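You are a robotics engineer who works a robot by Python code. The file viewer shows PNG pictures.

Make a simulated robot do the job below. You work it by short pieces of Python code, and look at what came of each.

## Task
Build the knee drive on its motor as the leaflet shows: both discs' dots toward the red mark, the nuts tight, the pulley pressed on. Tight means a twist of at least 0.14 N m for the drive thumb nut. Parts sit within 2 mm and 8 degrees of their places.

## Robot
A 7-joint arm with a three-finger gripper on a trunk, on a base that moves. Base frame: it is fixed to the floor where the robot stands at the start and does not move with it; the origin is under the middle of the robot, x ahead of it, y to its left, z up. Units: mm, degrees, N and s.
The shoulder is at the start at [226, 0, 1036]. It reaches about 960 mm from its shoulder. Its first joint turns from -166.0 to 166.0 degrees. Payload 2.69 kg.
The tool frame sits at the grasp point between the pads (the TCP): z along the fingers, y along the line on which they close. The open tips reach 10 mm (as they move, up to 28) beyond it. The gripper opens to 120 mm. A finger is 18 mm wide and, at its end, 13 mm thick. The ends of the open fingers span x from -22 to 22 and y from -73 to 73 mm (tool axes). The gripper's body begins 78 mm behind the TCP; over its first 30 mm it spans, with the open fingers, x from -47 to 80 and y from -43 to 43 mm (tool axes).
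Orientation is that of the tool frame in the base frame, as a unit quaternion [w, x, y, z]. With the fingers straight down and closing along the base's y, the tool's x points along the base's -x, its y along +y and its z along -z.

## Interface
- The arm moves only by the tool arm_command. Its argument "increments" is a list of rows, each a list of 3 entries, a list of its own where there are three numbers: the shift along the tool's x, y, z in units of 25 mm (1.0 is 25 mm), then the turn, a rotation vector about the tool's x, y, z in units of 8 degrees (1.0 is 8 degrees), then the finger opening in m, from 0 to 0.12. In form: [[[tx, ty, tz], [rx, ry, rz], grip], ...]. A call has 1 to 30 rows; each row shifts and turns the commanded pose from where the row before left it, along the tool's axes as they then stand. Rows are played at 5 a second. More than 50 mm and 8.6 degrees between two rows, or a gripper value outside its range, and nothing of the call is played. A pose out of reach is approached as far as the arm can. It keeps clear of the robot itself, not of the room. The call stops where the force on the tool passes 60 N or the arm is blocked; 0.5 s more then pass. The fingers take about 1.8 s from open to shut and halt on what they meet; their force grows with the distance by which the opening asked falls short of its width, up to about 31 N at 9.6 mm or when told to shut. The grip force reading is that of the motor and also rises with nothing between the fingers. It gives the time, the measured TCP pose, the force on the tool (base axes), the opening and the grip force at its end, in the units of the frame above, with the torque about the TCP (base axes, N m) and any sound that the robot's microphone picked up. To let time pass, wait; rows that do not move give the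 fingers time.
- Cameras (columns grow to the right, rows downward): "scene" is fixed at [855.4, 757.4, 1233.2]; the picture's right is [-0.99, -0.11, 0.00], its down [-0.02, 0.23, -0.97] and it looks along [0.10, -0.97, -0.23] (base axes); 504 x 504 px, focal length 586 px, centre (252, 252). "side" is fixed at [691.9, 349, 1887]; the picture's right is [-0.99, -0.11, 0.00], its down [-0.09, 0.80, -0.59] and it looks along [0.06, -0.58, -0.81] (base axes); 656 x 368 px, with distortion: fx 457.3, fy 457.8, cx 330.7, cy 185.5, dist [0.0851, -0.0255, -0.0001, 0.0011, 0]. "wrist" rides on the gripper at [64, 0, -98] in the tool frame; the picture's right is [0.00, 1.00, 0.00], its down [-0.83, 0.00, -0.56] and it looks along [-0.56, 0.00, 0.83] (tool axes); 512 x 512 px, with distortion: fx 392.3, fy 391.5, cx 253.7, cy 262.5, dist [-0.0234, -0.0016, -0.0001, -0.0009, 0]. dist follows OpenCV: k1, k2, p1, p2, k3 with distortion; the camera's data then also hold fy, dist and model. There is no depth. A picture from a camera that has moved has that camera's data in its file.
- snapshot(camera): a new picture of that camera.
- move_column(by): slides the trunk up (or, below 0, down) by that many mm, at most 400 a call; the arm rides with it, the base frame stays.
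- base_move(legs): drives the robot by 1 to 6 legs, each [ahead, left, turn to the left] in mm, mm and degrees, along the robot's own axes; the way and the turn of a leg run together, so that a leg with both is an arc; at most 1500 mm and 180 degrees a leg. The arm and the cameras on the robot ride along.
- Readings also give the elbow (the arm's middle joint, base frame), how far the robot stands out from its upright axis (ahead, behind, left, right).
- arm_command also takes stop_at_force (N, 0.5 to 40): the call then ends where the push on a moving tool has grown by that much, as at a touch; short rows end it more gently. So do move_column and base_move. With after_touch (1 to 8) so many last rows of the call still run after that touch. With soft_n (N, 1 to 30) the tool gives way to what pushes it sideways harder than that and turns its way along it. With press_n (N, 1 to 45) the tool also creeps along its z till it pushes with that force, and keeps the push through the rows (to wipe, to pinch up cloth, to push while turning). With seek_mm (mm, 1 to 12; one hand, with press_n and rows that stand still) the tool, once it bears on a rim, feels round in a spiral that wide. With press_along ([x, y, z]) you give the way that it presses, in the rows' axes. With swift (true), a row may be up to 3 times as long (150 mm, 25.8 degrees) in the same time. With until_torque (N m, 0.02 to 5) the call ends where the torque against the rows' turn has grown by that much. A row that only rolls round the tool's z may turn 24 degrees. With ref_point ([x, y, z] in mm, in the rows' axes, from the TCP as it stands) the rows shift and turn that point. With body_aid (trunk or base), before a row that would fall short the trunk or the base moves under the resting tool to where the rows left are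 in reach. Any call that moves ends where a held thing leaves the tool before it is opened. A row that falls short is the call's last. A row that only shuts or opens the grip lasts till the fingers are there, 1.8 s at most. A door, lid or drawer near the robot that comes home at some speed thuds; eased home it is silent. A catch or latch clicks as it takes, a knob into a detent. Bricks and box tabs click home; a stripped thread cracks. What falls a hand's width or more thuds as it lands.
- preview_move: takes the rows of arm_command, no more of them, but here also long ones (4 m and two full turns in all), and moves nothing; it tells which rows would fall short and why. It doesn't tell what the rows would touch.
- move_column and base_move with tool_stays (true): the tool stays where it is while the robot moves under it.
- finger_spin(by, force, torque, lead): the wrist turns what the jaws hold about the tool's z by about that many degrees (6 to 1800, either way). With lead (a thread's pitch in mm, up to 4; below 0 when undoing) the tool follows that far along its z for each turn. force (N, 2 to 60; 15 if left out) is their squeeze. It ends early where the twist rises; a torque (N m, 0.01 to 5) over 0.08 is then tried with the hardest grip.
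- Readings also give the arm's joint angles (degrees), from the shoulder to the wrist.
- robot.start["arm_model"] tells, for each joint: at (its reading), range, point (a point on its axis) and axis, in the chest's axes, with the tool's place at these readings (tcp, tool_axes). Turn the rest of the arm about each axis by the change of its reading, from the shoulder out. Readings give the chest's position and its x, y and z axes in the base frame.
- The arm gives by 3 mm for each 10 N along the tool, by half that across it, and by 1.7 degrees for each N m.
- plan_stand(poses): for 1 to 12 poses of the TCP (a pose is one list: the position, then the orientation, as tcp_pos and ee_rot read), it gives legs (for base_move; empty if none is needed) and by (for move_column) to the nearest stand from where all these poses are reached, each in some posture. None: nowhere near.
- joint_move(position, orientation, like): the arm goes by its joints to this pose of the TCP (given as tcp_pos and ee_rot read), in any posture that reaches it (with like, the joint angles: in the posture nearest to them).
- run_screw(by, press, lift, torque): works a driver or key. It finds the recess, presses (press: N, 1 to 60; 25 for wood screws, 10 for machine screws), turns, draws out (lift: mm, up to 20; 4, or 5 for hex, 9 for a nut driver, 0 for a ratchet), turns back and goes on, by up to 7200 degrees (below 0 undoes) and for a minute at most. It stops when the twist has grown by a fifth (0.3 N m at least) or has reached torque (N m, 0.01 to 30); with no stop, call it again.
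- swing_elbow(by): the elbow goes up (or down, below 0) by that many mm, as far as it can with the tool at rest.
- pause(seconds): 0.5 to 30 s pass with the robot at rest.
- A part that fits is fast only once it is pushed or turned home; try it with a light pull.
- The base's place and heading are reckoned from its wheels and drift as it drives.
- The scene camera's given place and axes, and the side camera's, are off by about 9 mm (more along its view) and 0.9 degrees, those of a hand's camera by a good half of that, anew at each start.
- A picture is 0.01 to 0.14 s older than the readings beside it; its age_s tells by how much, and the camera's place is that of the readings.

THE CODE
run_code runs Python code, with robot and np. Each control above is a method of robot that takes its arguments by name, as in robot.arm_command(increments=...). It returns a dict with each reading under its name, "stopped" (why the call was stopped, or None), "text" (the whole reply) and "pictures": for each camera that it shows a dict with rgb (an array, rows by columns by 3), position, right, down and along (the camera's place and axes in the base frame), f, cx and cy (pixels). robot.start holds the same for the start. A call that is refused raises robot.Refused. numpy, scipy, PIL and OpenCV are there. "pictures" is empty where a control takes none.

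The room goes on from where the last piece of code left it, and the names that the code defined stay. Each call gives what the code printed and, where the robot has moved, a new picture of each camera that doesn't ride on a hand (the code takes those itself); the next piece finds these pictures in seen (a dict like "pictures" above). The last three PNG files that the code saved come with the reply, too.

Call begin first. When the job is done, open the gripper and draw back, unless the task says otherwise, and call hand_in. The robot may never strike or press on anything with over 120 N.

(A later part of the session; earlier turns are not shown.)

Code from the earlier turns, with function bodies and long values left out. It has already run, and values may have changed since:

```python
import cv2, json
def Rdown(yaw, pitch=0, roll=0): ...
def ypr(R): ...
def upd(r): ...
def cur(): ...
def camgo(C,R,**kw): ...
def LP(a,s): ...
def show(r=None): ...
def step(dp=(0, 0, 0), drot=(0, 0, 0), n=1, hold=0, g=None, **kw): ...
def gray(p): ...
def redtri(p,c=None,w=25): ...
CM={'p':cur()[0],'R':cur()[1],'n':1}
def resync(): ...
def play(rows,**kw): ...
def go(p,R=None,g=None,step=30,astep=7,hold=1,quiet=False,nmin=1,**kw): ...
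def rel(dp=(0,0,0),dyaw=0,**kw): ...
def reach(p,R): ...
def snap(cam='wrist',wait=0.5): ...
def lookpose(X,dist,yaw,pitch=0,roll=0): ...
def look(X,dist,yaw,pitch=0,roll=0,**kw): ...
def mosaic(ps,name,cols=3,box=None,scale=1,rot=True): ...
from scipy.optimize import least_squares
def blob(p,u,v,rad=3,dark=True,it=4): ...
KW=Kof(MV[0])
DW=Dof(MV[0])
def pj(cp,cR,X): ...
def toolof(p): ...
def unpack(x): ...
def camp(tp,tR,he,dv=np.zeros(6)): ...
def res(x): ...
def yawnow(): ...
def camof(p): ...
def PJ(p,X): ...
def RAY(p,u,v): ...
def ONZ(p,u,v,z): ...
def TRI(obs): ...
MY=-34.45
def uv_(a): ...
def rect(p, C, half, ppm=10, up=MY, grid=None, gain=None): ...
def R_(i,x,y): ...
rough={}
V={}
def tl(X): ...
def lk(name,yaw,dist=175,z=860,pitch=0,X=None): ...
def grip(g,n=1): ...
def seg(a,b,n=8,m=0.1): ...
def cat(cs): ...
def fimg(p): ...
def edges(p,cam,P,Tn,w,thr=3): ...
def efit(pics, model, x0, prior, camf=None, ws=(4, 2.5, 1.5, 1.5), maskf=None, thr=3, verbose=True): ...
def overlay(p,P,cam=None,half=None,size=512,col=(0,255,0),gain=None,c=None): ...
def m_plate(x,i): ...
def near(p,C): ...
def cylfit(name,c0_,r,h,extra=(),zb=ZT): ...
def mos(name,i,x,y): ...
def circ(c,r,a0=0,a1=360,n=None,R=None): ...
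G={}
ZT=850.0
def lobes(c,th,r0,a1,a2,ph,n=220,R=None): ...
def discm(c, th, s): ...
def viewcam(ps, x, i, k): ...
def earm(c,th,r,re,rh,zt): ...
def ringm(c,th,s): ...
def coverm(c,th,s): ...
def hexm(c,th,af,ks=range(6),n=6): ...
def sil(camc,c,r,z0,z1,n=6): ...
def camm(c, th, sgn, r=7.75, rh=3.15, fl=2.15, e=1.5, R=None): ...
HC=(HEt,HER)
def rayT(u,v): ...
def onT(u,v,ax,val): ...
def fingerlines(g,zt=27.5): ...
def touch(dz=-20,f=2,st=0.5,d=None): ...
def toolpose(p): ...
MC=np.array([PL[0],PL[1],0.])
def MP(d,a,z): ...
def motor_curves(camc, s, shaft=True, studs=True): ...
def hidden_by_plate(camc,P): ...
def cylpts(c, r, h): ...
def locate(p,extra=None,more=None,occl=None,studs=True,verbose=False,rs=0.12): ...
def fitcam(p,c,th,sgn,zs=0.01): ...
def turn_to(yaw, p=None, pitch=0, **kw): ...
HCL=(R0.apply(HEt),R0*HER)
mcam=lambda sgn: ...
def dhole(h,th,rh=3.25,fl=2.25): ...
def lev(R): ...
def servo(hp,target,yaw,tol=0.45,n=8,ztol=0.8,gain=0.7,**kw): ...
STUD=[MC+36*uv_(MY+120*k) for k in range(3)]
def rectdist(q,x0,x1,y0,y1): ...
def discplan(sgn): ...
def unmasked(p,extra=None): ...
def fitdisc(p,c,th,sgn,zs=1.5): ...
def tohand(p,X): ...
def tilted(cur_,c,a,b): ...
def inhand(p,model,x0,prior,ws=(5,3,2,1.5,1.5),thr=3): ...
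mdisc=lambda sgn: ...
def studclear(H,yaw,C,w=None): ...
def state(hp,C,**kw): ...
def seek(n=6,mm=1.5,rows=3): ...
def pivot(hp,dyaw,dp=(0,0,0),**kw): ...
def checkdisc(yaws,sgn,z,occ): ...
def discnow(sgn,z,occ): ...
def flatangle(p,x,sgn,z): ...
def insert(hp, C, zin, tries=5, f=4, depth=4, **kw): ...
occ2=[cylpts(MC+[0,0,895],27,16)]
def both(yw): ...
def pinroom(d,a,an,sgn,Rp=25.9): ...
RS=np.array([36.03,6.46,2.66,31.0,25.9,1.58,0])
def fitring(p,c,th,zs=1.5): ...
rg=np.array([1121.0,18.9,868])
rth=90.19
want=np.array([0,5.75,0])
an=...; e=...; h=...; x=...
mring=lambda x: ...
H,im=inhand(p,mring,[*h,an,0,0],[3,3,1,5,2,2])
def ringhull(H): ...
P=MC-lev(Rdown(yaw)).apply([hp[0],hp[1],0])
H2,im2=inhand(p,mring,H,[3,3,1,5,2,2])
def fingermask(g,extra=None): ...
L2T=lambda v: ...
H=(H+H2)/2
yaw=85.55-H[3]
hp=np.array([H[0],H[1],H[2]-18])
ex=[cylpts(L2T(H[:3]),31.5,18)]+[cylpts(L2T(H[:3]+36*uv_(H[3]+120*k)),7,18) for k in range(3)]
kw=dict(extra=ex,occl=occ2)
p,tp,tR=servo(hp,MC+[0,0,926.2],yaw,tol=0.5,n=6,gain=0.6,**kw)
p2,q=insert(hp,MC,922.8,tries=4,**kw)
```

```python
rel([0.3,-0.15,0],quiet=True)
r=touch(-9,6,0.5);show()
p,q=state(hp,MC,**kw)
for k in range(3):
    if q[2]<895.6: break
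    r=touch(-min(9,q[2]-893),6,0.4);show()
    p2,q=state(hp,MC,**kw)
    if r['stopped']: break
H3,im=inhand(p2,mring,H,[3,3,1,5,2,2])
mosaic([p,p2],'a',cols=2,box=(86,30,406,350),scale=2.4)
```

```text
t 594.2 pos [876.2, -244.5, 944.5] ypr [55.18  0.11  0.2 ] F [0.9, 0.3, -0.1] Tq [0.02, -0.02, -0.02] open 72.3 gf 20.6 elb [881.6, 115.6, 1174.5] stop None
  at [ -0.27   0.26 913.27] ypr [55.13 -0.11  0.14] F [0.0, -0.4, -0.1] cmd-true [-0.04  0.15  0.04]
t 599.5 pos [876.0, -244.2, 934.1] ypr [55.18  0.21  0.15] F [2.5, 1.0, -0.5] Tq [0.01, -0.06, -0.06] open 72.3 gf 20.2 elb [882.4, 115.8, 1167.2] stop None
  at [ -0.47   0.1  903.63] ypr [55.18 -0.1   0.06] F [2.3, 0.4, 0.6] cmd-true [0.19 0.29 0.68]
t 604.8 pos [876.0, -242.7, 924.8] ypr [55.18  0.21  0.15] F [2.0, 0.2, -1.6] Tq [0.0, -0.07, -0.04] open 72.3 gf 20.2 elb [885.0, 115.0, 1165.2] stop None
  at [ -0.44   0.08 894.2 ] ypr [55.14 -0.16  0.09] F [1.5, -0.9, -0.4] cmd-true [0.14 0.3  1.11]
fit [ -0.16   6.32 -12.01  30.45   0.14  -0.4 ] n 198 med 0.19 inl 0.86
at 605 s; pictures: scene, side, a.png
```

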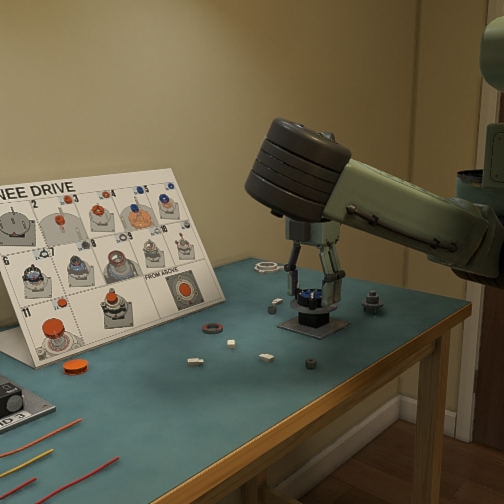

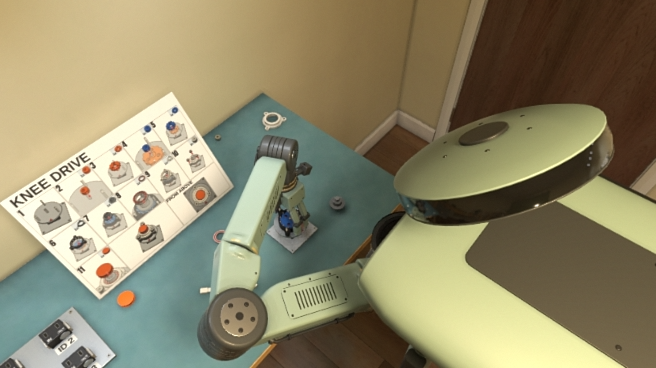

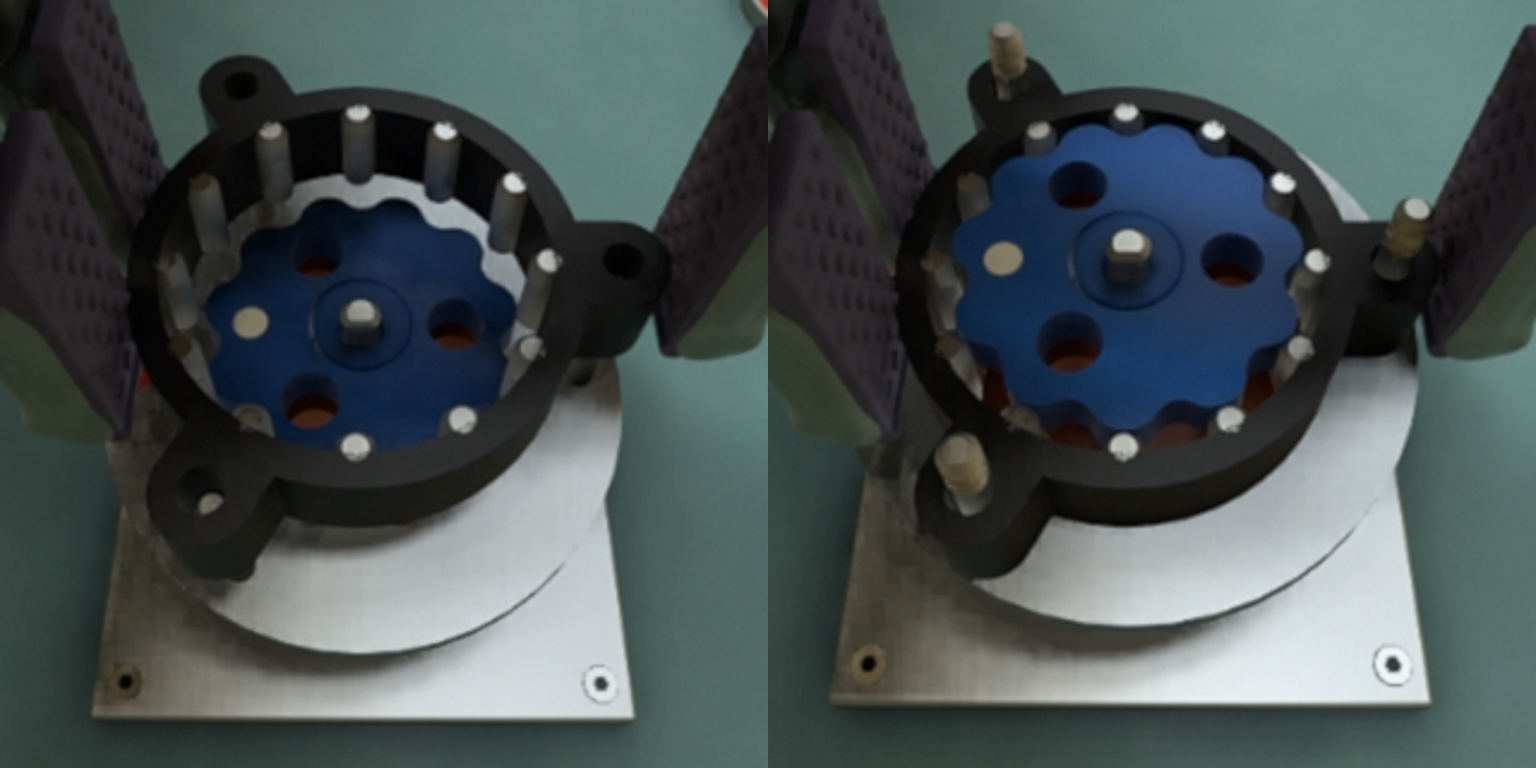

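```python
rel([0.4,0,0],quiet=True)
r=touch(-4,4,0.3);show()
p,q=state(hp,MC,**kw)
grip(0.083,2);r=touch(38,4,1.4);show()
occ3=[cylpts(MC+[0,0,895],31.5,18)]+[cylpts(S+[0,0,895],7,18) for S in STUD]
ims=[]
for yw in (56,-34):
    P,R=lookpose(MC+[0,0,910],180,yw);turn_to(yw,P,g=0.1)
    p,da,an,tp,im=discnow(-1,910.8,occ3)
    x,im2=fitring(p,MC+[0,0,912.8],85.55);print('  ring',x[:3]-MC);ims+=[im,im2]
mosaic(ims,'a',cols=2,rot=False)
```

```text
t 608.7 pos [876.3, -244.2, 924.6] ypr [55.28  0.26  0.25] F [0.0, 0.7, 0.8] Tq [0.01, -0.05, 0.02] open 72.3 gf 20.2 elb [885.0, 115.0, 1165.2] stop stopped in row 10: the force on the tool changed by as much as was asked; the commanded pose now lies on the row's line, as far along as the tool got
  at [ -0.13   0.18 893.49] ypr [55.23 -0.15  0.13] F [-0.4, -0.2, 0.3] cmd-true [0.1  0.29 1.2 ]
t 615.9 pos [876.1, -244.6, 964.3] ypr [55.03  0.16  0.3 ] F [0.2, 0.0, 0.5] Tq [0.0, -0.01, -0.02] open 82.9 gf 0.0 elb [888.4, 117.3, 1160.8] stop None
t 617.4 pos [852.5, -270.1, 964.8] ypr [55.79 -0.21 -0.15] F [0.3, -1.0, 0.3] Tq [0.0, 0.03, 0.03] open 99.3 gf 0.1 elb [899.9, 88.8, 1171.8] stop None
   err [1.53 0.89 3.22] J [-68.5, 110.2, 67.8, 133.0, 60.4, 91.0, 21.8]
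fit [ 871.52 -239.91  910.8   145.09] n 340 med 0.19 inl 0.97
   disc d,a [-0.36  1.17] ang 145.09 tool -0.1449775833285071 -35.44830098227214 963.6018355995294 [55.48 -0.09 -0.38] open 99.3
fit [ 870.96 -240.89  911.71   85.18] n 272 med 0.19 inl 0.87
  ring [ -0.19   0.18 911.71]
t 621.1 pos [841.5, -219.4, 962.5] ypr [-34.08   0.1   -0.33] F [-0.9, 0.2, -0.7] Tq [0.03, 0.01, 0.0] open 99.3 gf 0.1 elb [887.6, 134.5, 1134.2] stop None
   err [0.26 1.5  0.92] J [-75.4, 102.9, 62.1, 139.0, 60.4, 97.3, 111.7]
fit [ 871.64 -239.7   910.8   145.33] n 338 med 0.14 inl 0.95
   disc d,a [-0.37  1.41] ang 145.33 tool -36.87330621398079 -0.23682088853117605 962.5032088786211 [-34.11   0.21  -0.23] open 99.3
fit [ 871.13 -240.88  911.61   85.41] n 277 med 0.17 inl 0.89
  ring [ -0.02   0.19 911.61]
at 622 s; pictures: scene, side, a.png
```

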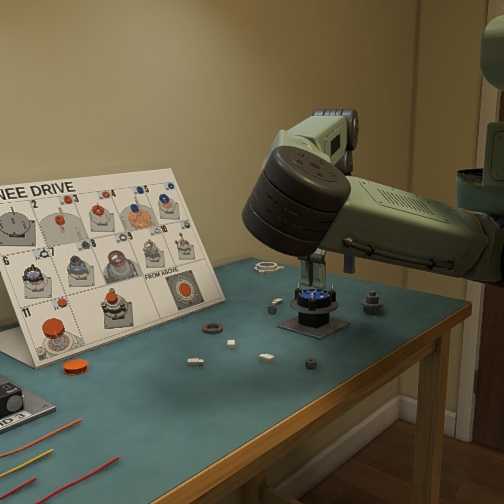

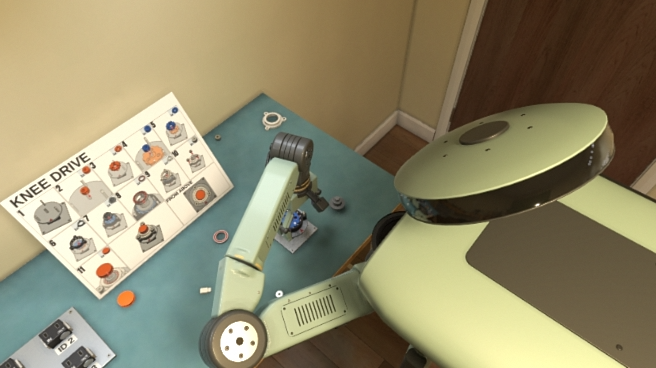

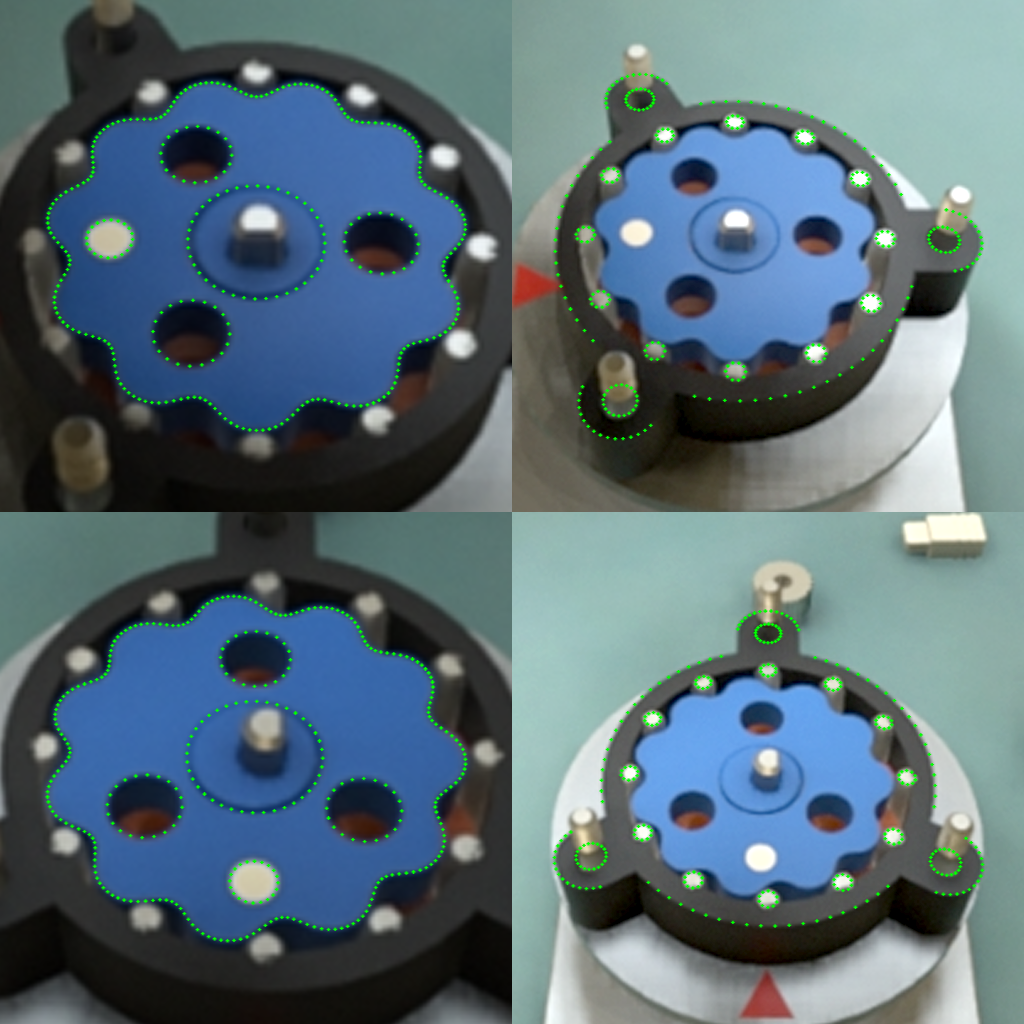

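```python
ps=V['carrier'];cc=rough['carrier'];th0=-12.15
def carrierm(c,th,s,camc,thref,pins=False,hubsil=True):
    # c: centre of flange top. s: rf, tf, rh, hub side top, hub top, af, hex side top, hex top, af top, pin pcd, pin r
    c=np.array(c,float);a=camc;X_=lambda z:c+[0,0,z];k0=int(round((a-thref)/60))
    cs=[circ(X_(0),s[0],a-125,a+125,n=60),circ(X_(-s[1]),s[0],a-55,a+55),circ(X_(0),s[2],a-60,a+60),circ(X_(s[3]),s[2],a-60,a+60)]
    ks=[k for k in (k0-1,k0,k0+1) if abs((thref+60*k-a+180)%360-180)<50]
    cs+=hexm(X_(s[4]),th,s[5],ks,10)+hexm(X_(s[6]),th,s[5],ks,10)+hexm(X_(s[7]),th,s[8],[k0+2,k0+3,k0+4],10)
    return cs
def m(x,i):
    a=near(ps[i],cc);cs=carrierm(x[:3],x[3],x[4:15],a,th0)
    if i>=3:
        cs+=sil(camof(ps[i])[0],np.array([x[0],x[1],0]),x[6],x[2]+4,x[2]+12)
        k=int(round((a-th0)/120));cs+=sil(camof(ps[i])[0],np.array([x[0],x[1],0])+x[13]*uv_(x[3]+120*k),x[14],ZT+2,ZT+8)
    return cat(cs)
x=efit(ps,m,[760.6,-328.5,870,th0,21.1,5,12.2,13.1,14.4,12.3,21.2,22.3,10.4,14.5,2.55]+[0]*15,[2,2,1,5,1,.5,.5,.5,.5,.5,.5,.5,.5,.5,.3]+[1]*15,camf=lambda x,i:viewcam(ps,x,i,15),thr=1.5,ws=(3,2.5,2,1.5,1.5))
G['carrier']=x;CS=x[4:15].copy()
mosaic([overlay(p,m(x,i)[0],viewcam(ps,x,i,15),size=512,gain=0.8) for i,p in enumerate(ps)],'a',cols=3,rot=False)
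```

```text
fit [ 760.43 -328.16  870.58  -12.57   21.04    5.04   12.12   13.02   14.19   12.23   21.08   22.21   10.39   14.33    2.56   -0.84    0.92    0.15   -0.7
    0.15    0.16   -0.94   -0.68   -0.11   -0.33   -0.51   -0.18   -0.09   -0.46    0.36] n 1099 med 0.1 inl 0.97
at 622 s; pictures: a.png
```

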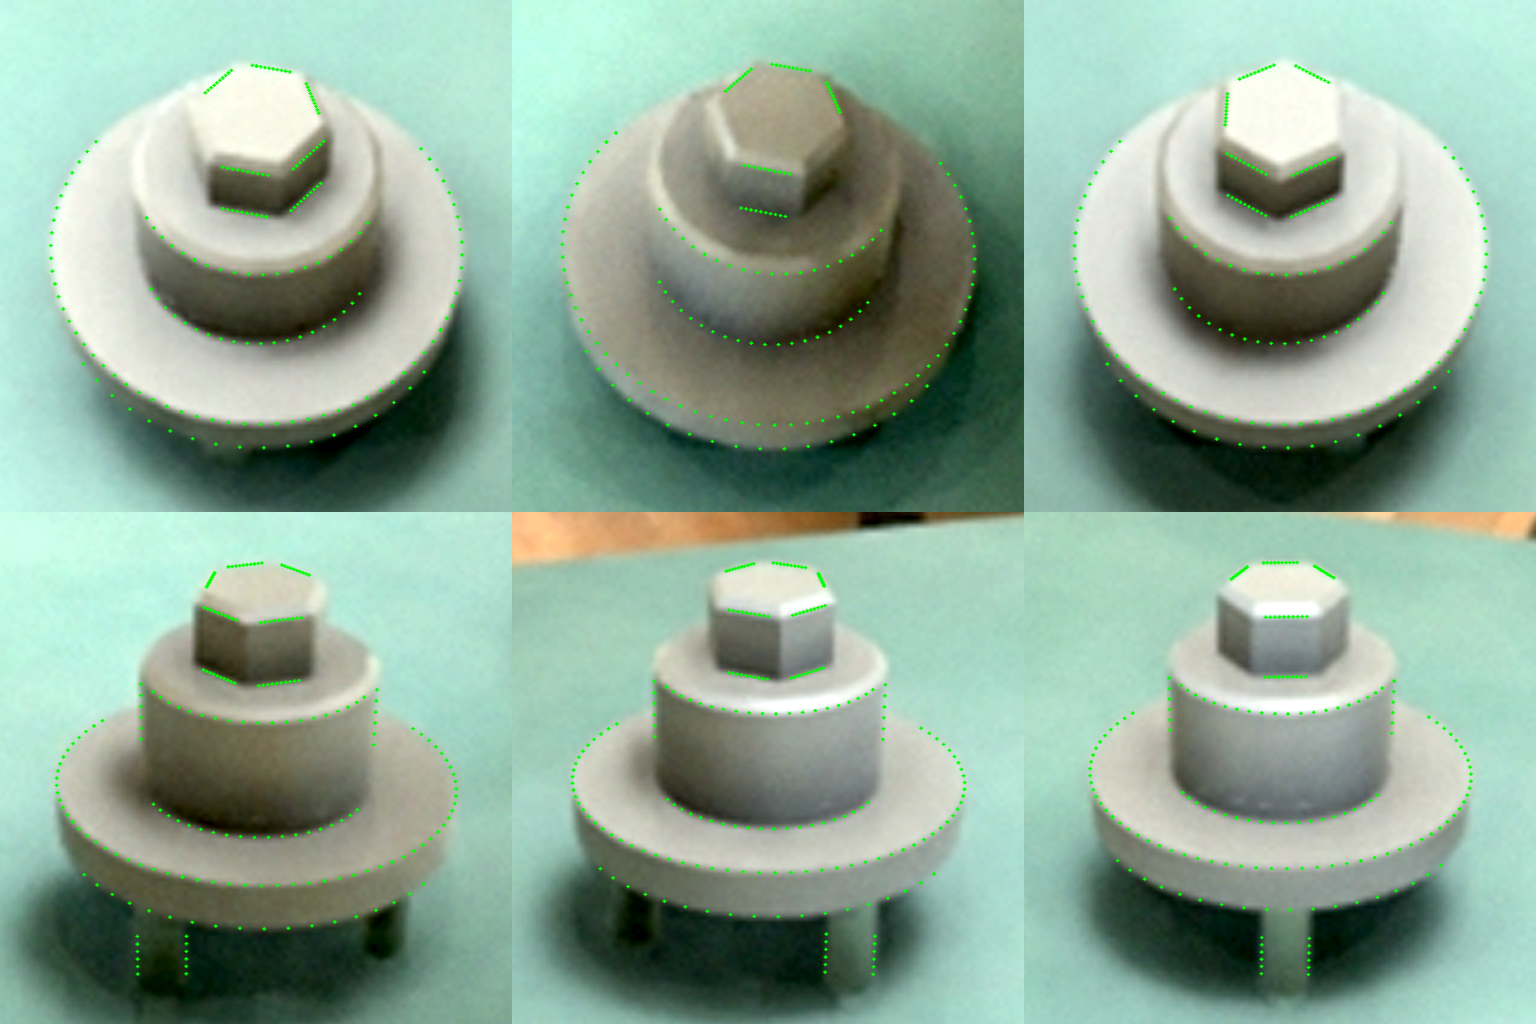

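```python
def fitcar(p,c,th,zs=1.0):
    a=near(p,c);m=lambda x,i:cat(carrierm(x[:3],x[3],CS,a,th))
    x=efit([p],m,[*c,th],[3,3,zs,3],ws=(4,3,2,1.5),maskf=unmasked(p),thr=1.5);return x,overlay(p,m(x,0)[0],size=512,gain=.7)
ca=np.array([760.0,-328.2,870.6]);cth=-12.57;yaw=cth+90
rel([0,0,15],quiet=True)
turn_to(yaw,[ca[0],ca[1],975],g=0.045)
go([ca[0],ca[1],930],step=12)
p=snap();x,im=fitcar(p,ca,cth);h=tohand(p,x[:3]);print(h,x[3]-ypr(toolpose(p)[1])[0])
e=h.copy();e[2]=0
go(CM['p']+lev(CM['R']).apply(e)*0.7+[0,0,-29.3],step=2,stop_at_force=3)
for k in range(4):
    p2=snap();x,im2=fitcar(p2,ca,cth);h=tohand(p2,x[:3]);an=(x[3]-ypr(toolpose(p2)[1])[0]);print(h,an)
    e=h-[0,0.3,0];e[2]=0
    if np.abs(e).max()<0.6: break
    go(CM['p']+lev(CM['R']).apply(e)*0.8,quiet=True)
mosaic([im,im2],'a',rot=False)
```

```text
t 626.3 pos [760.4, -328.1, 976.2] ypr [77.34  0.16  0.02] F [0.3, -0.1, 0.3] Tq [0.0, -0.03, 0.0] open 45.2 gf 0.1 elb [935.7, -14.9, 1173.3] stop None
   err [0.4 0.1 1.2] J [-49.3, 110.2, 64.2, 134.3, 57.8, 93.1, -21.3]
t 627.4 pos [759.4, -329.0, 929.6] ypr [77.25  0.25 -0.05] F [-0.2, -0.4, 0.5] Tq [0.0, 0.0, 0.03] open 45.2 gf 0.0 elb [944.1, -21.4, 1157.5] stop None
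   err [-0.6 -0.8 -0.4] J [-48.8, 108.1, 70.9, 137.9, 63.9, 89.0, -22.6]
fit [ 760.55 -326.98  869.5   -11.75] n 161 med 0.16 inl 0.91
[  1.98  -0.28 -61.06] -88.94746487861413
t 631.3 pos [758.6, -327.7, 900.3] ypr [77.25  0.16  0.02] F [-0.1, -1.4, -0.5] Tq [0.02, -0.04, 0.05] open 45.2 gf 0.1 elb [949.6, -17.2, 1145.6] stop None
   err [-1.77 -0.65 -0.32] J [-48.7, 106.6, 75.4, 140.1, 68.2, 86.4, -23.5]
fit [ 760.8  -328.11  869.79  -14.04] n 146 med 0.2 inl 0.84
[ -0.02  -1.16 -31.31] -91.2458669109049
fit [ 761.13 -327.9   869.88  -12.18] n 145 med 0.17 inl 0.92
[ -0.31  -0.2  -31.48] -89.38497598105735
at 633 s; pictures: scene, side, a.png
```

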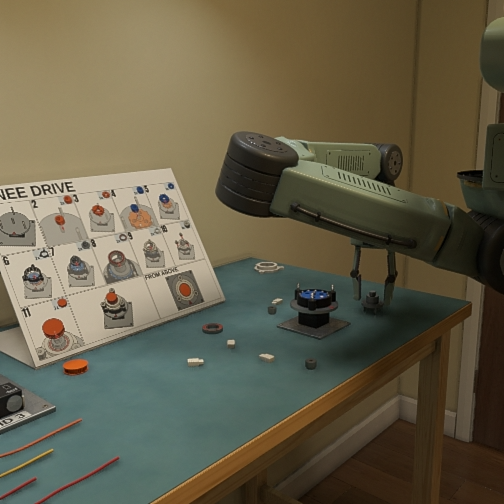

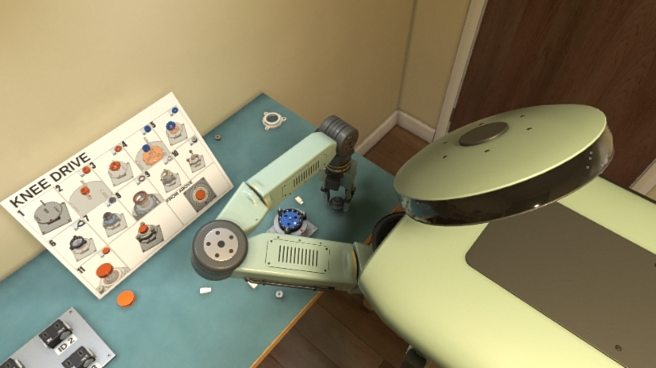

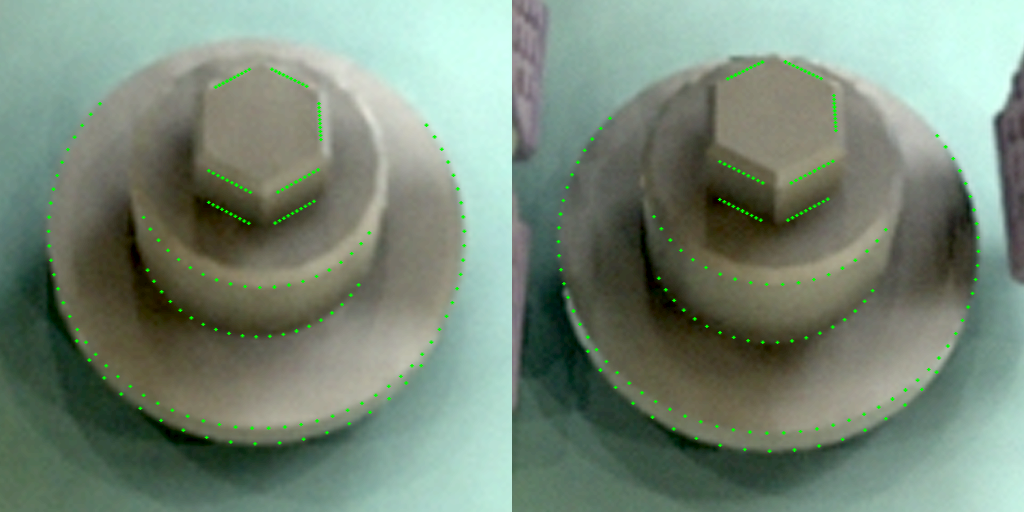

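```python
grip(0.016,3);show()
rel([0,0,25],step=6,quiet=True)
mcar=lambda x:tilted(cat(carrierm(x[:3],x[3],CS,180,-89.7)),x[:3],x[4],x[5])
p=snap();H,im=inhand(p,mcar,[0,0.3,-31.2,-89.7,0,0],[2,2,.4,3,.5,.5],thr=1.5,ws=(3,2,1.5));show()
yaw=MY+89.8
rel([0,0,62],step=15,quiet=True)
turn_to(yaw,[MC[0],MC[1],987],step=20)
p2=snap();H2,im2=inhand(p2,mcar,[0,0.3,-31.2,-89.7,0,0],[2,2,.4,3,.5,.5],thr=1.5,ws=(3,2,1.5))
mosaic([im,im2],'a',rot=False);mosaic([p2],'b',scale=1.5)
```

```text
t 634.2 pos [760.9, -327.5, 902.3] ypr [77.25  0.16  0.02] F [0.3, 0.0, 0.5] Tq [-0.04, 0.05, 0.0] open 24.2 gf 20.6 elb [949.6, -17.2, 1145.6] stop None
fit [ -0.08   0.34 -31.93 -90.31  -0.11   0.35] n 101 med 0.21 inl 0.84
t 636.1 pos [762.2, -326.2, 926.3] ypr [77.25  0.16  0.02] F [1.1, 0.2, 0.0] Tq [0.01, 0.05, 0.01] open 24.2 gf 20.4 elb [943.6, -15.2, 1155.6] stop None
t 639.6 pos [872.1, -240.0, 985.5] ypr [55.44 -0.15 -0.05] F [0.0, 0.4, -0.2] Tq [0.01, 0.0, -0.04] open 24.2 gf 20.2 elb [897.2, 110.0, 1144.7] stop None
   err [ 0.95  1.07 -1.5 ] J [-71.6, 104.9, 62.5, 131.0, 60.4, 99.5, 25.5]
fit [ -1.     0.55 -29.17 -89.42  -0.15  -0.86] n 121 med 0.17 inl 0.76
at 640 s; pictures: scene, side, a.png, b.png
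```

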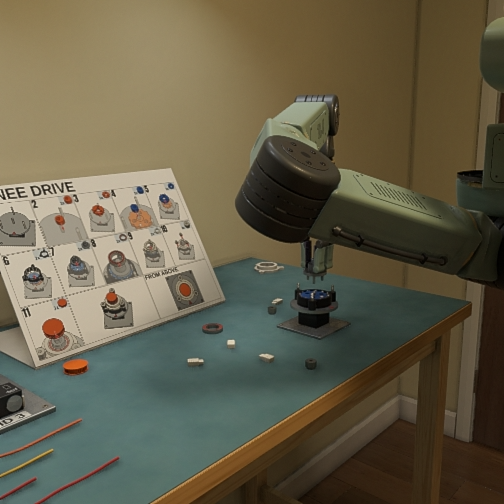

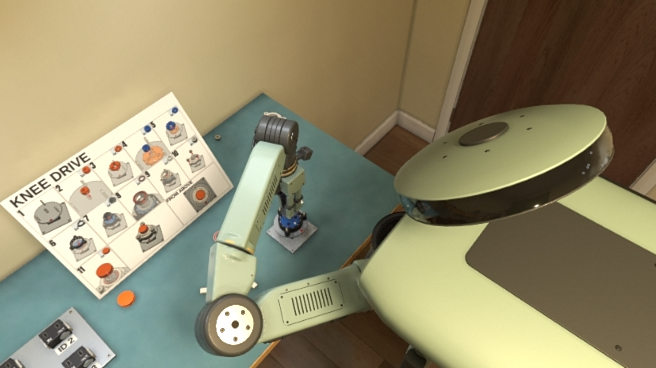

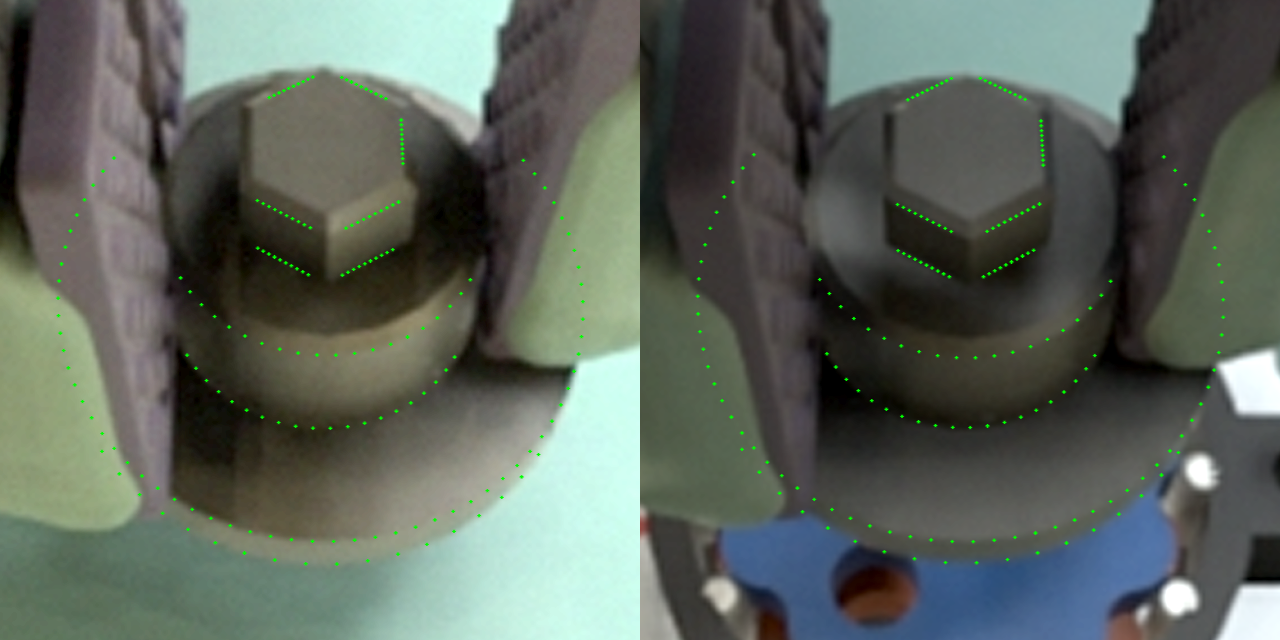

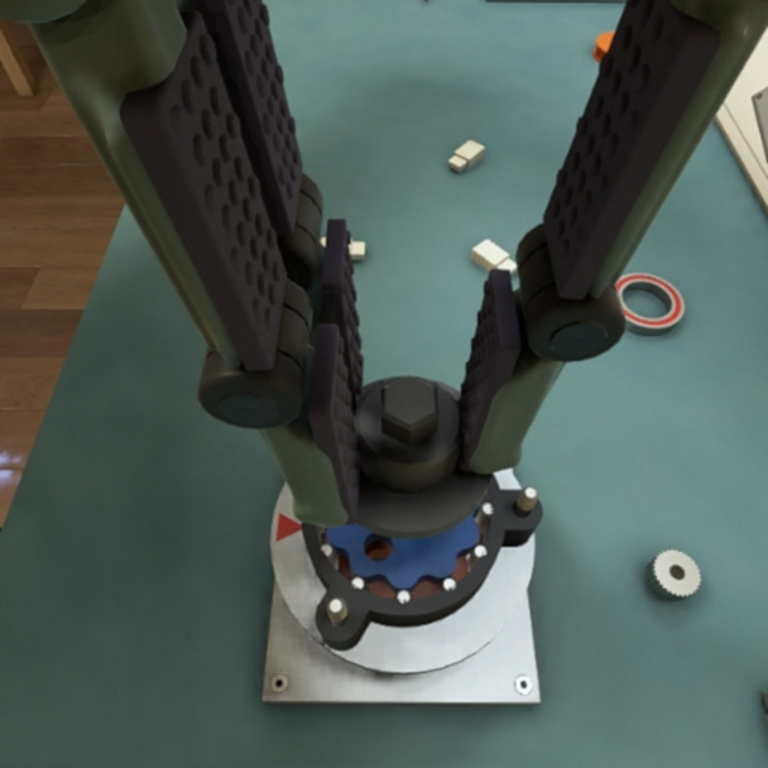

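```python
hp=np.array([-0.25,0.35,-52.0]);ex=[cylpts([0.25,0.35,31.4],21.5,5),cylpts([0.25,0.35,9],13,22)]
kw=dict(extra=ex,occl=occ3);CC=MP(-0.15,0,0)
p,tp,tR=servo(hp,CC+[0,0,920],yaw,tol=0.8,n=3,ztol=2,**kw)
p,tp,tR=servo(hp,CC+[0,0,912.5],yaw,tol=0.55,n=5,gain=0.6,**kw)
r=touch(-8,4,0.4);show()
p,q=state(hp,CC,**kw)
if not r['stopped']:
    rel([-q[0]*.6,-q[1]*.6,0],quiet=True)
    r=touch(-11.5,4,0.4);show()
    p2,q=state(hp,CC,**kw)
mosaic([p,p2],'a',cols=2,box=(106,50,376,320),scale=2.8)
```

```text
servo e [  0.35   0.72 -13.56] yaw 0.02 tilt [-0.33 -0.11] F [-0.8, -0.7, 0.5] cmd-true [0.15 0.54 1.14]
  servo e [ 0.51 -0.17 -0.5 ] yaw 0.0 tilt [-0.02  0.22] F [0.5, 0.1, -0.3] cmd-true [0.45 0.58 0.56]
  servo e [ 0.5  -0.11 -8.04] yaw -0.01 tilt [0.   0.23] F [-0.1, 0.3, -0.5] cmd-true [0.44 0.66 0.52]
  servo e [ 0.6  -0.17 -0.01] yaw 0.04 tilt [-0.08  0.22] F [-0.4, 0.8, 0.1] cmd-true [0.62 0.39 0.51]
  servo e [ 0.44  0.81 -0.04] yaw 0.02 tilt [-0.08  0.24] F [0.9, 0.7, 0.0] cmd-true [0.57 1.16 0.45]
  servo e [-0.33 -0.22 -0.07] yaw 0.03 tilt [-0.02  0.21] F [0.1, -0.3, -0.3] cmd-true [0.03 0.57 0.42]
t 650.4 pos [872.2, -240.7, 957.8] ypr [55.44  0.26  0.25] F [0.1, 0.4, 0.1] Tq [0.01, -0.01, 0.0] open 24.2 gf 19.9 elb [899.7, 113.8, 1129.2] stop None
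  at [  1.24   0.76 904.66] ypr [55.29 -0.05  0.2 ] F [0.5, -0.2, -0.8] cmd-true [-0.85 -0.08  0.49]
t 657.4 pos [871.9, -240.8, 946.5] ypr [55.44  0.26  0.25] F [-0.2, 0.6, 2.8] Tq [-0.03, 0.06, -0.02] open 24.2 gf 20.1 elb [902.8, 117.1, 1126.1] stop None
  at [  0.53   0.03 894.19] ypr [55.31 -0.17  0.23] F [0.7, -0.9, 2.7] cmd-true [-0.8   0.14 -0.41]
at 658 s; pictures: scene, side, a.png
```

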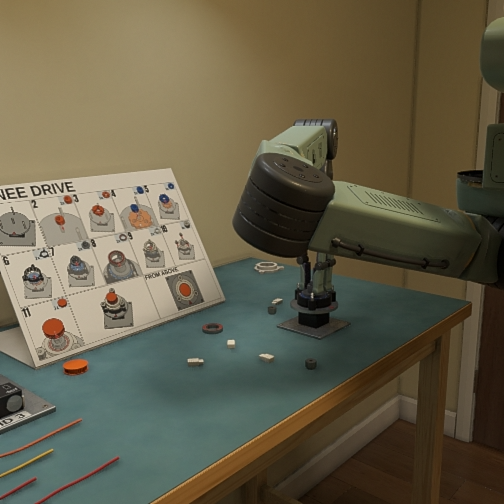

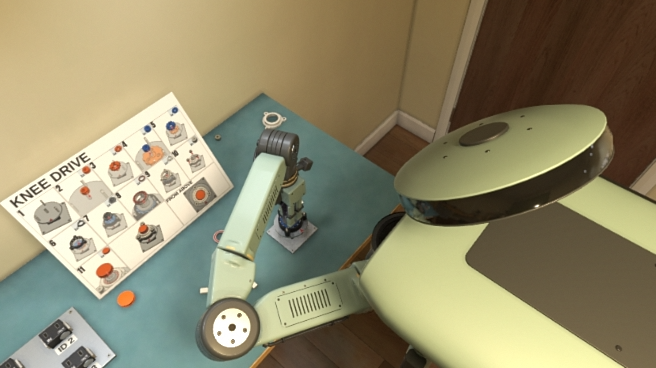

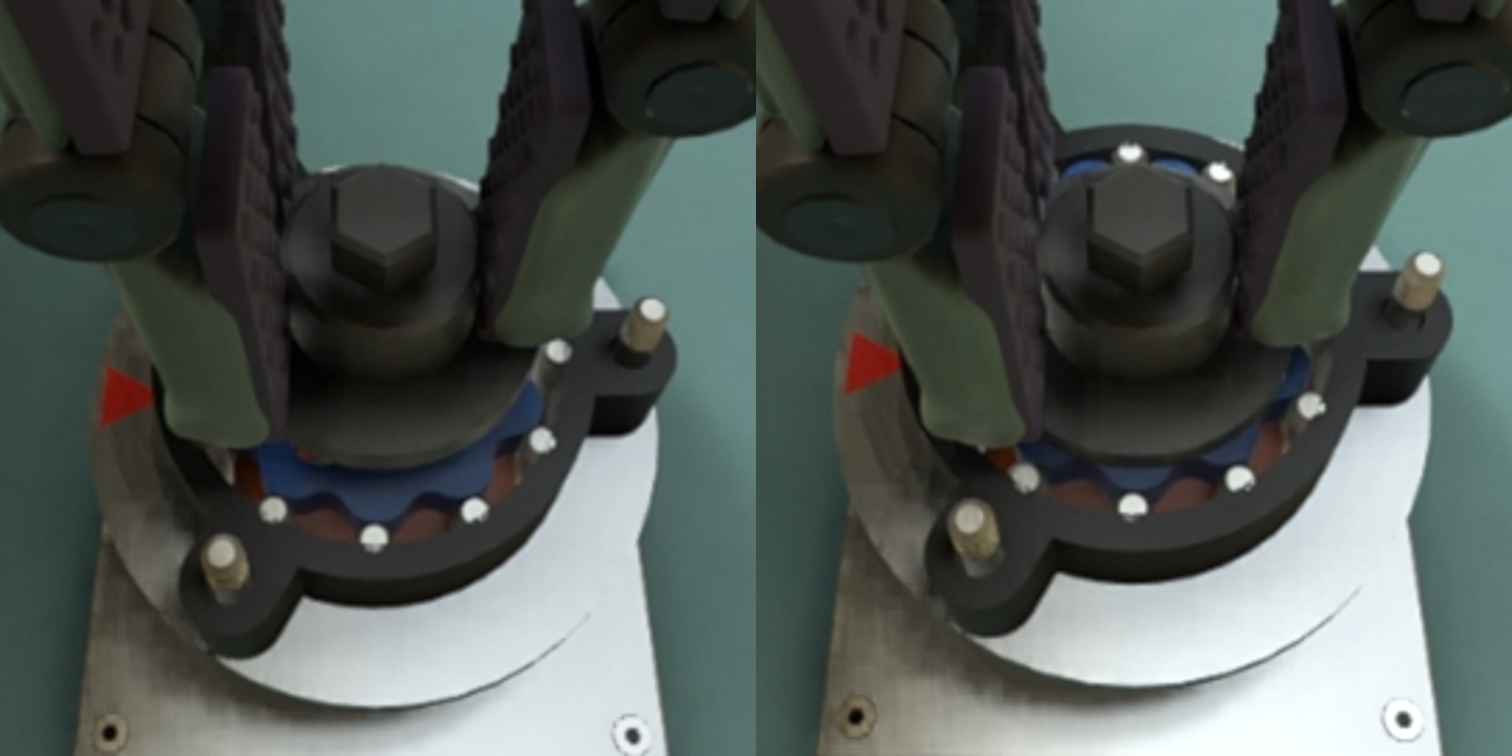

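```python
rel([-0.3,0,1.2],quiet=True)
p,tp,tR=servo(hp,MC+[0,0,894.8],yaw,tol=0.33,n=7,gain=0.5,ztol=0.8,**kw)
grip(0.033,2);r=touch(34,4,1.4);show()
occ4=occ3+[cylpts(MC+[0,0,911],21.5,5),cylpts(MC+[0,0,916],12.5,22)]
ims=[];cs_=[]
for yw in (80,-20):
    P,R=lookpose(MC+[0,0,918],180,yw);turn_to(yw,P,g=0.1)
    p=snap();locate(p,occl=occ4)
    x,im=fitcar(p,MC+[0,0,915.8],MY,zs=0.3);print('  carrier',x[:3]-MC);ims.append(im);cs_.append(x)
mosaic(ims,'a',cols=2,rot=False)
```

```text
servo e [ 0.28 -0.2  -0.36] yaw -0.05 tilt [-0.02  0.2 ] F [3.1, 1.7, -0.3] cmd-true [-0.31  0.15 -0.18]
  servo e [ 0.29 -0.18 -0.31] yaw -0.06 tilt [-0.14  0.25] F [0.0, -0.1, 1.2] cmd-true [ 0.    0.19 -0.23]
  servo e [-0.48 -0.22  0.57] yaw 0.02 tilt [-0.14  0.25] F [-0.5, -0.3, 0.9] cmd-true [-0.52  0.2   0.39]
  servo e [-0.49 -0.23  0.55] yaw 0.01 tilt [-0.09  0.21] F [-0.2, 0.6, 0.1] cmd-true [-0.61  0.24  0.52]
  servo e [ 0.3  -0.21  0.46] yaw -0.05 tilt [-0.1   0.23] F [1.5, 0.6, 0.1] cmd-true [-0.14  0.37  0.61]
  servo e [ 0.3  -0.18  0.42] yaw -0.03 tilt [-0.11  0.25] F [0.5, 0.7, 0.4] cmd-true [-0.1   0.49  0.68]
  servo e [-0.52 -0.29 -0.44] yaw 0.02 tilt [-0.12  0.22] F [-1.8, 0.2, 0.7] cmd-true [-0.73  0.21  0.07]
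t 671.2 pos [871.8, -241.6, 981.1] ypr [55.44  0.16  0.3 ] F [-0.3, -0.6, -0.1] Tq [-0.01, -0.01, -0.02] open 32.6 gf 0.0 elb [901.0, 109.6, 1143.1] stop None
t 672.6 pos [865.4, -277.2, 972.8] ypr [80.18  0.07  0.09] F [-0.5, 0.3, 0.5] Tq [0.0, -0.01, -0.04] open 99.1 gf 0.0 elb [904.8, 80.2, 1173.2] stop None
   err [ 0.51 -0.59  3.22] J [-66.7, 110.2, 68.4, 129.8, 60.7, 92.6, -1.3]
fit [ 871.49 -241.07  915.76  -34.72] n 163 med 0.1 inl 0.93
  carrier [  0.34   0.   915.76]
t 676.5 pos [836.4, -228.1, 970.6] ypr [-20.04   0.19  -0.43] F [0.9, -0.6, 0.9] Tq [-0.01, -0.02, -0.01] open 99.1 gf 0.0 elb [895.9, 120.6, 1126.2] stop None
   err [-0.85  0.63  1.02] J [-72.2, 101.4, 60.2, 138.2, 60.0, 99.8, 94.7]
fit [ 871.72 -241.05  915.6   -33.3 ] n 187 med 0.13 inl 0.95
  carrier [  0.57   0.03 915.6 ]
at 677 s; pictures: scene, side, a.png
```

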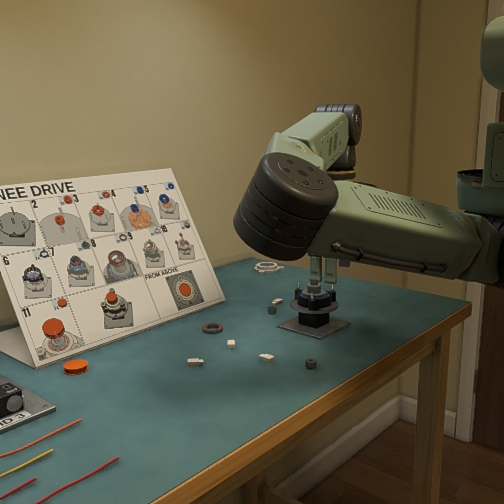

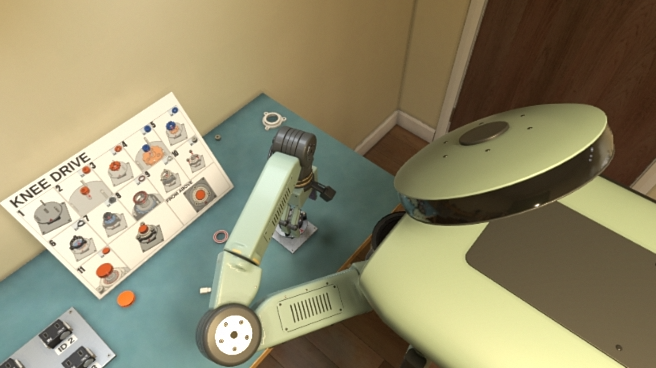

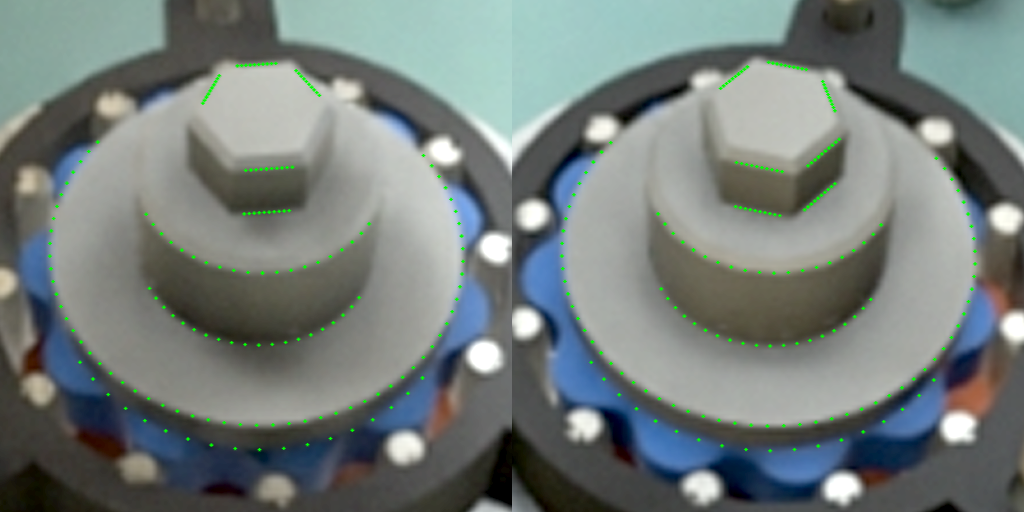

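```python
be=np.array([1051.0,-202.0,857.0]);yaw=73.55
want=np.array([-3.5,0.1,0]);P=be-lev(Rdown(yaw)).apply(want)
rel([0,0,10],quiet=True)
turn_to(yaw,[P[0],P[1],975],g=0.052)
go([P[0],P[1],898],step=15)
def bearm(c,s=(18.6,12.45,14.3,16.8)): return cat([circ(c,r,n=72) for r in s])
p=snap()
x=efit([p],lambda x,i:bearm(x[:3],x[3:]),[*be,18.6,12.45,14.3,16.8],[3,3,.01,.4,.4,.6,.6],ws=(2.5,2,1.5,1.5),maskf=unmasked(p))
im=overlay(p,bearm(x[:3],x[3:])[0],size=512);h=tohand(p,x[:3]);print(h)
mosaic([im],'a',rot=False)
```

```text
t 681.0 pos [1053.0, -202.0, 973.3] ypr [73.74  0.23  0.11] F [0.1, -0.7, -0.7] Tq [-0.03, 0.01, 0.0] open 52.3 gf 0.0 elb [888.1, 113.5, 1160.7] stop None
   err [ 0.91 -3.33 -1.7 ] J [-73.8, 109.7, 78.9, 105.1, 68.1, 95.2, 38.5]
t 682.7 pos [1052.3, -199.6, 898.1] ypr [73.74  0.34 -0.11] F [0.5, -0.4, 0.3] Tq [-0.01, -0.01, 0.0] open 52.3 gf 0.0 elb [895.7, 125.8, 1130.4] stop None
   err [ 0.21 -0.93  0.1 ] J [-74.3, 104.6, 85.7, 109.8, 75.0, 89.2, 36.8]
fit [1050.56 -202.07  857.     17.79   13.45   13.45   17.78] n 241 med 0.33 inl 0.63
[ -3.21   0.91 -41.05]
at 683 s; pictures: scene, side, a.png
```

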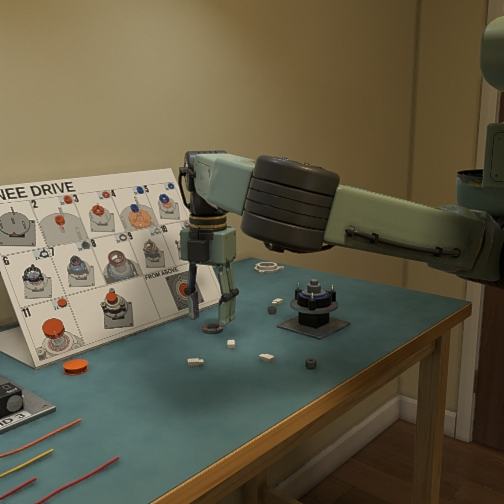

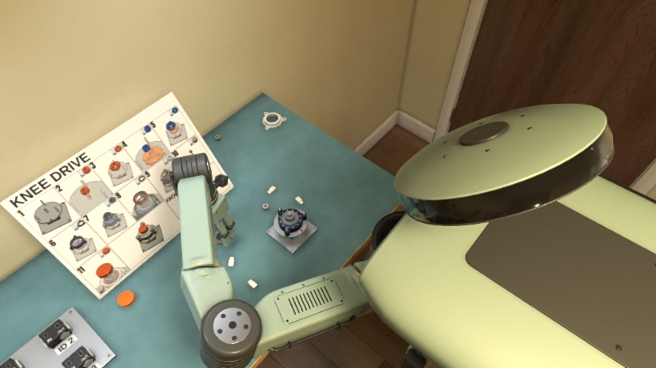

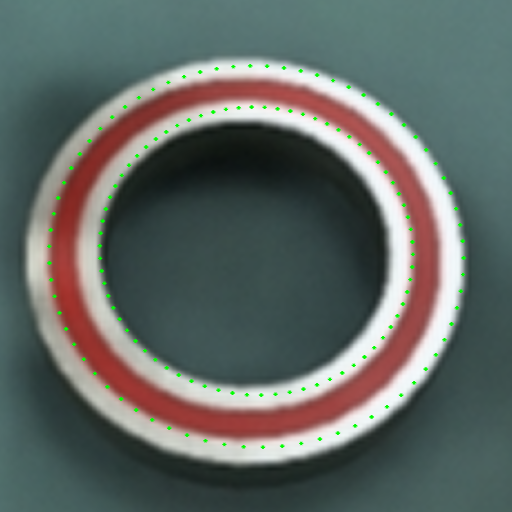

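```python
def backp(cam,uv,z):
    n=cv2.undistortPoints(np.array(uv,float).reshape(-1,1,2),KW,DW)[:,0];d=cam[1].apply(np.c_[n,np.ones(len(n))]);return cam[0]+d*((z-cam[0][2])/d[:,2])[:,None]
def redinit(p,cam,c,r0=15.5):
    im=p['rgb'].astype(float);s=(im[...,0]-im[...,1])/(im[...,0]+im[...,1]+10);v,u=np.nonzero(s>0.2)
    X=backp(cam,np.c_[u,v],c[2]);X=X[np.linalg.norm(X[:,:2]-c[:2],axis=1)<23]
    s=least_squares(lambda x:np.linalg.norm(X[:,:2]-x,axis=1)-r0,c[:2],loss='soft_l1');return np.array([*s.x,c[2]])
c=redinit(p,camof(p),be)
x=efit([p],lambda x,i:bearm(x[:3],x[3:]),[*c,18.6,12.45,14.3,16.8],[3,3,.01,.4,.4,.6,.6],ws=(1.5,1.5,1.5),maskf=unmasked(p));BS=x[3:].copy();be=x[:3].copy()
h=tohand(p,x[:3]);print(h)
def fitbear(p,c):
    c=redinit(p,camof(p),c);x=efit([p],lambda x,i:bearm(x[:3],BS),c,[3,3,1],ws=(1.5,1.5,1.5),maskf=unmasked(p));return x,overlay(p,bearm(x,BS)[0],size=512)
e=h-want;e[2]=0
go(CM['p']+lev(CM['R']).apply(e)*0.6+[0,0,-14],step=3,stop_at_force=3)
r=touch(-12,2,0.4);show()
rel([0,0,0.9],quiet=True)
for k in range(4):
    p2=snap();x,im2=fitbear(p2,be);h=tohand(p2,x[:3]);print(h)
    e=h-want;e[2]=0
    if np.abs(e).max()<0.6: break
    go(CM['p']+lev(CM['R']).apply(e)*0.8,quiet=True)
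grip(0.027,3);show()
rel([0,0,25],step=6,quiet=True)
mbear=lambda x:tilted(bearm(x[:3],BS),x[:3],x[3],x[4])
p=snap();H,im=inhand(p,mbear,[*redinit(p,HCL,h),0,0],[3,3,.7,2,2],ws=(1.5,1.5,1.5));show()
print(studclear(H,yaw,MC+[0.45,0,0]))
mosaic([im2,im],'a',rot=False)
```

```text
fit [1049.5  -202.13  857.     18.73   12.46   14.39   16.84] n 288 med 0.06 inl 1.0
[ -3.56   1.91 -41.05]
t 684.6 pos [1050.1, -198.2, 884.5] ypr [73.58  0.34 -0.11] F [0.5, -0.5, 0.0] Tq [-0.02, -0.03, 0.01] open 52.3 gf 0.1 elb [891.9, 129.6, 1124.9] stop None
   err [-0.97  0.39  0.48] J [-74.5, 103.8, 86.9, 110.9, 76.3, 88.1, 36.3]
t 689.6 pos [1049.7, -199.2, 878.1] ypr [73.74  0.34 -0.11] F [-0.6, -0.2, -0.4] Tq [0.02, -0.02, 0.02] open 52.3 gf 0.0 elb [893.4, 126.6, 1123.0] stop stopped in row 22: the force on the tool changed by as much as was asked; the commanded pose now lies on the row's line, as far along as the tool got
fit [1050.06 -202.2   857.23] n 288 med 0.07 inl 1.0
[ -3.63   0.91 -21.84]
fit [1049.98 -202.61  856.69] n 288 med 0.07 inl 1.0
[ -3.25  -0.02 -21.88]
t 693.0 pos [1050.1, -199.1, 877.9] ypr [73.74  0.34 -0.11] F [0.5, 0.2, -0.2] Tq [0.03, -0.04, -0.01] open 36.8 gf 26.3 elb [895.2, 123.9, 1122.2] stop None
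fit [ -3.31   0.08 -21.69   0.05   0.5 ] n 244 med 0.08 inl 1.0
t 695.1 pos [1049.5, -198.6, 904.3] ypr [73.74  0.34 -0.11] F [0.7, -0.1, 0.0] Tq [-0.03, 0.0, 0.0] open 36.8 gf 26.3 elb [890.6, 125.2, 1133.5] stop None
[ 3.06 11.77  3.03]
at 695 s; pictures: scene, side, a.png
```

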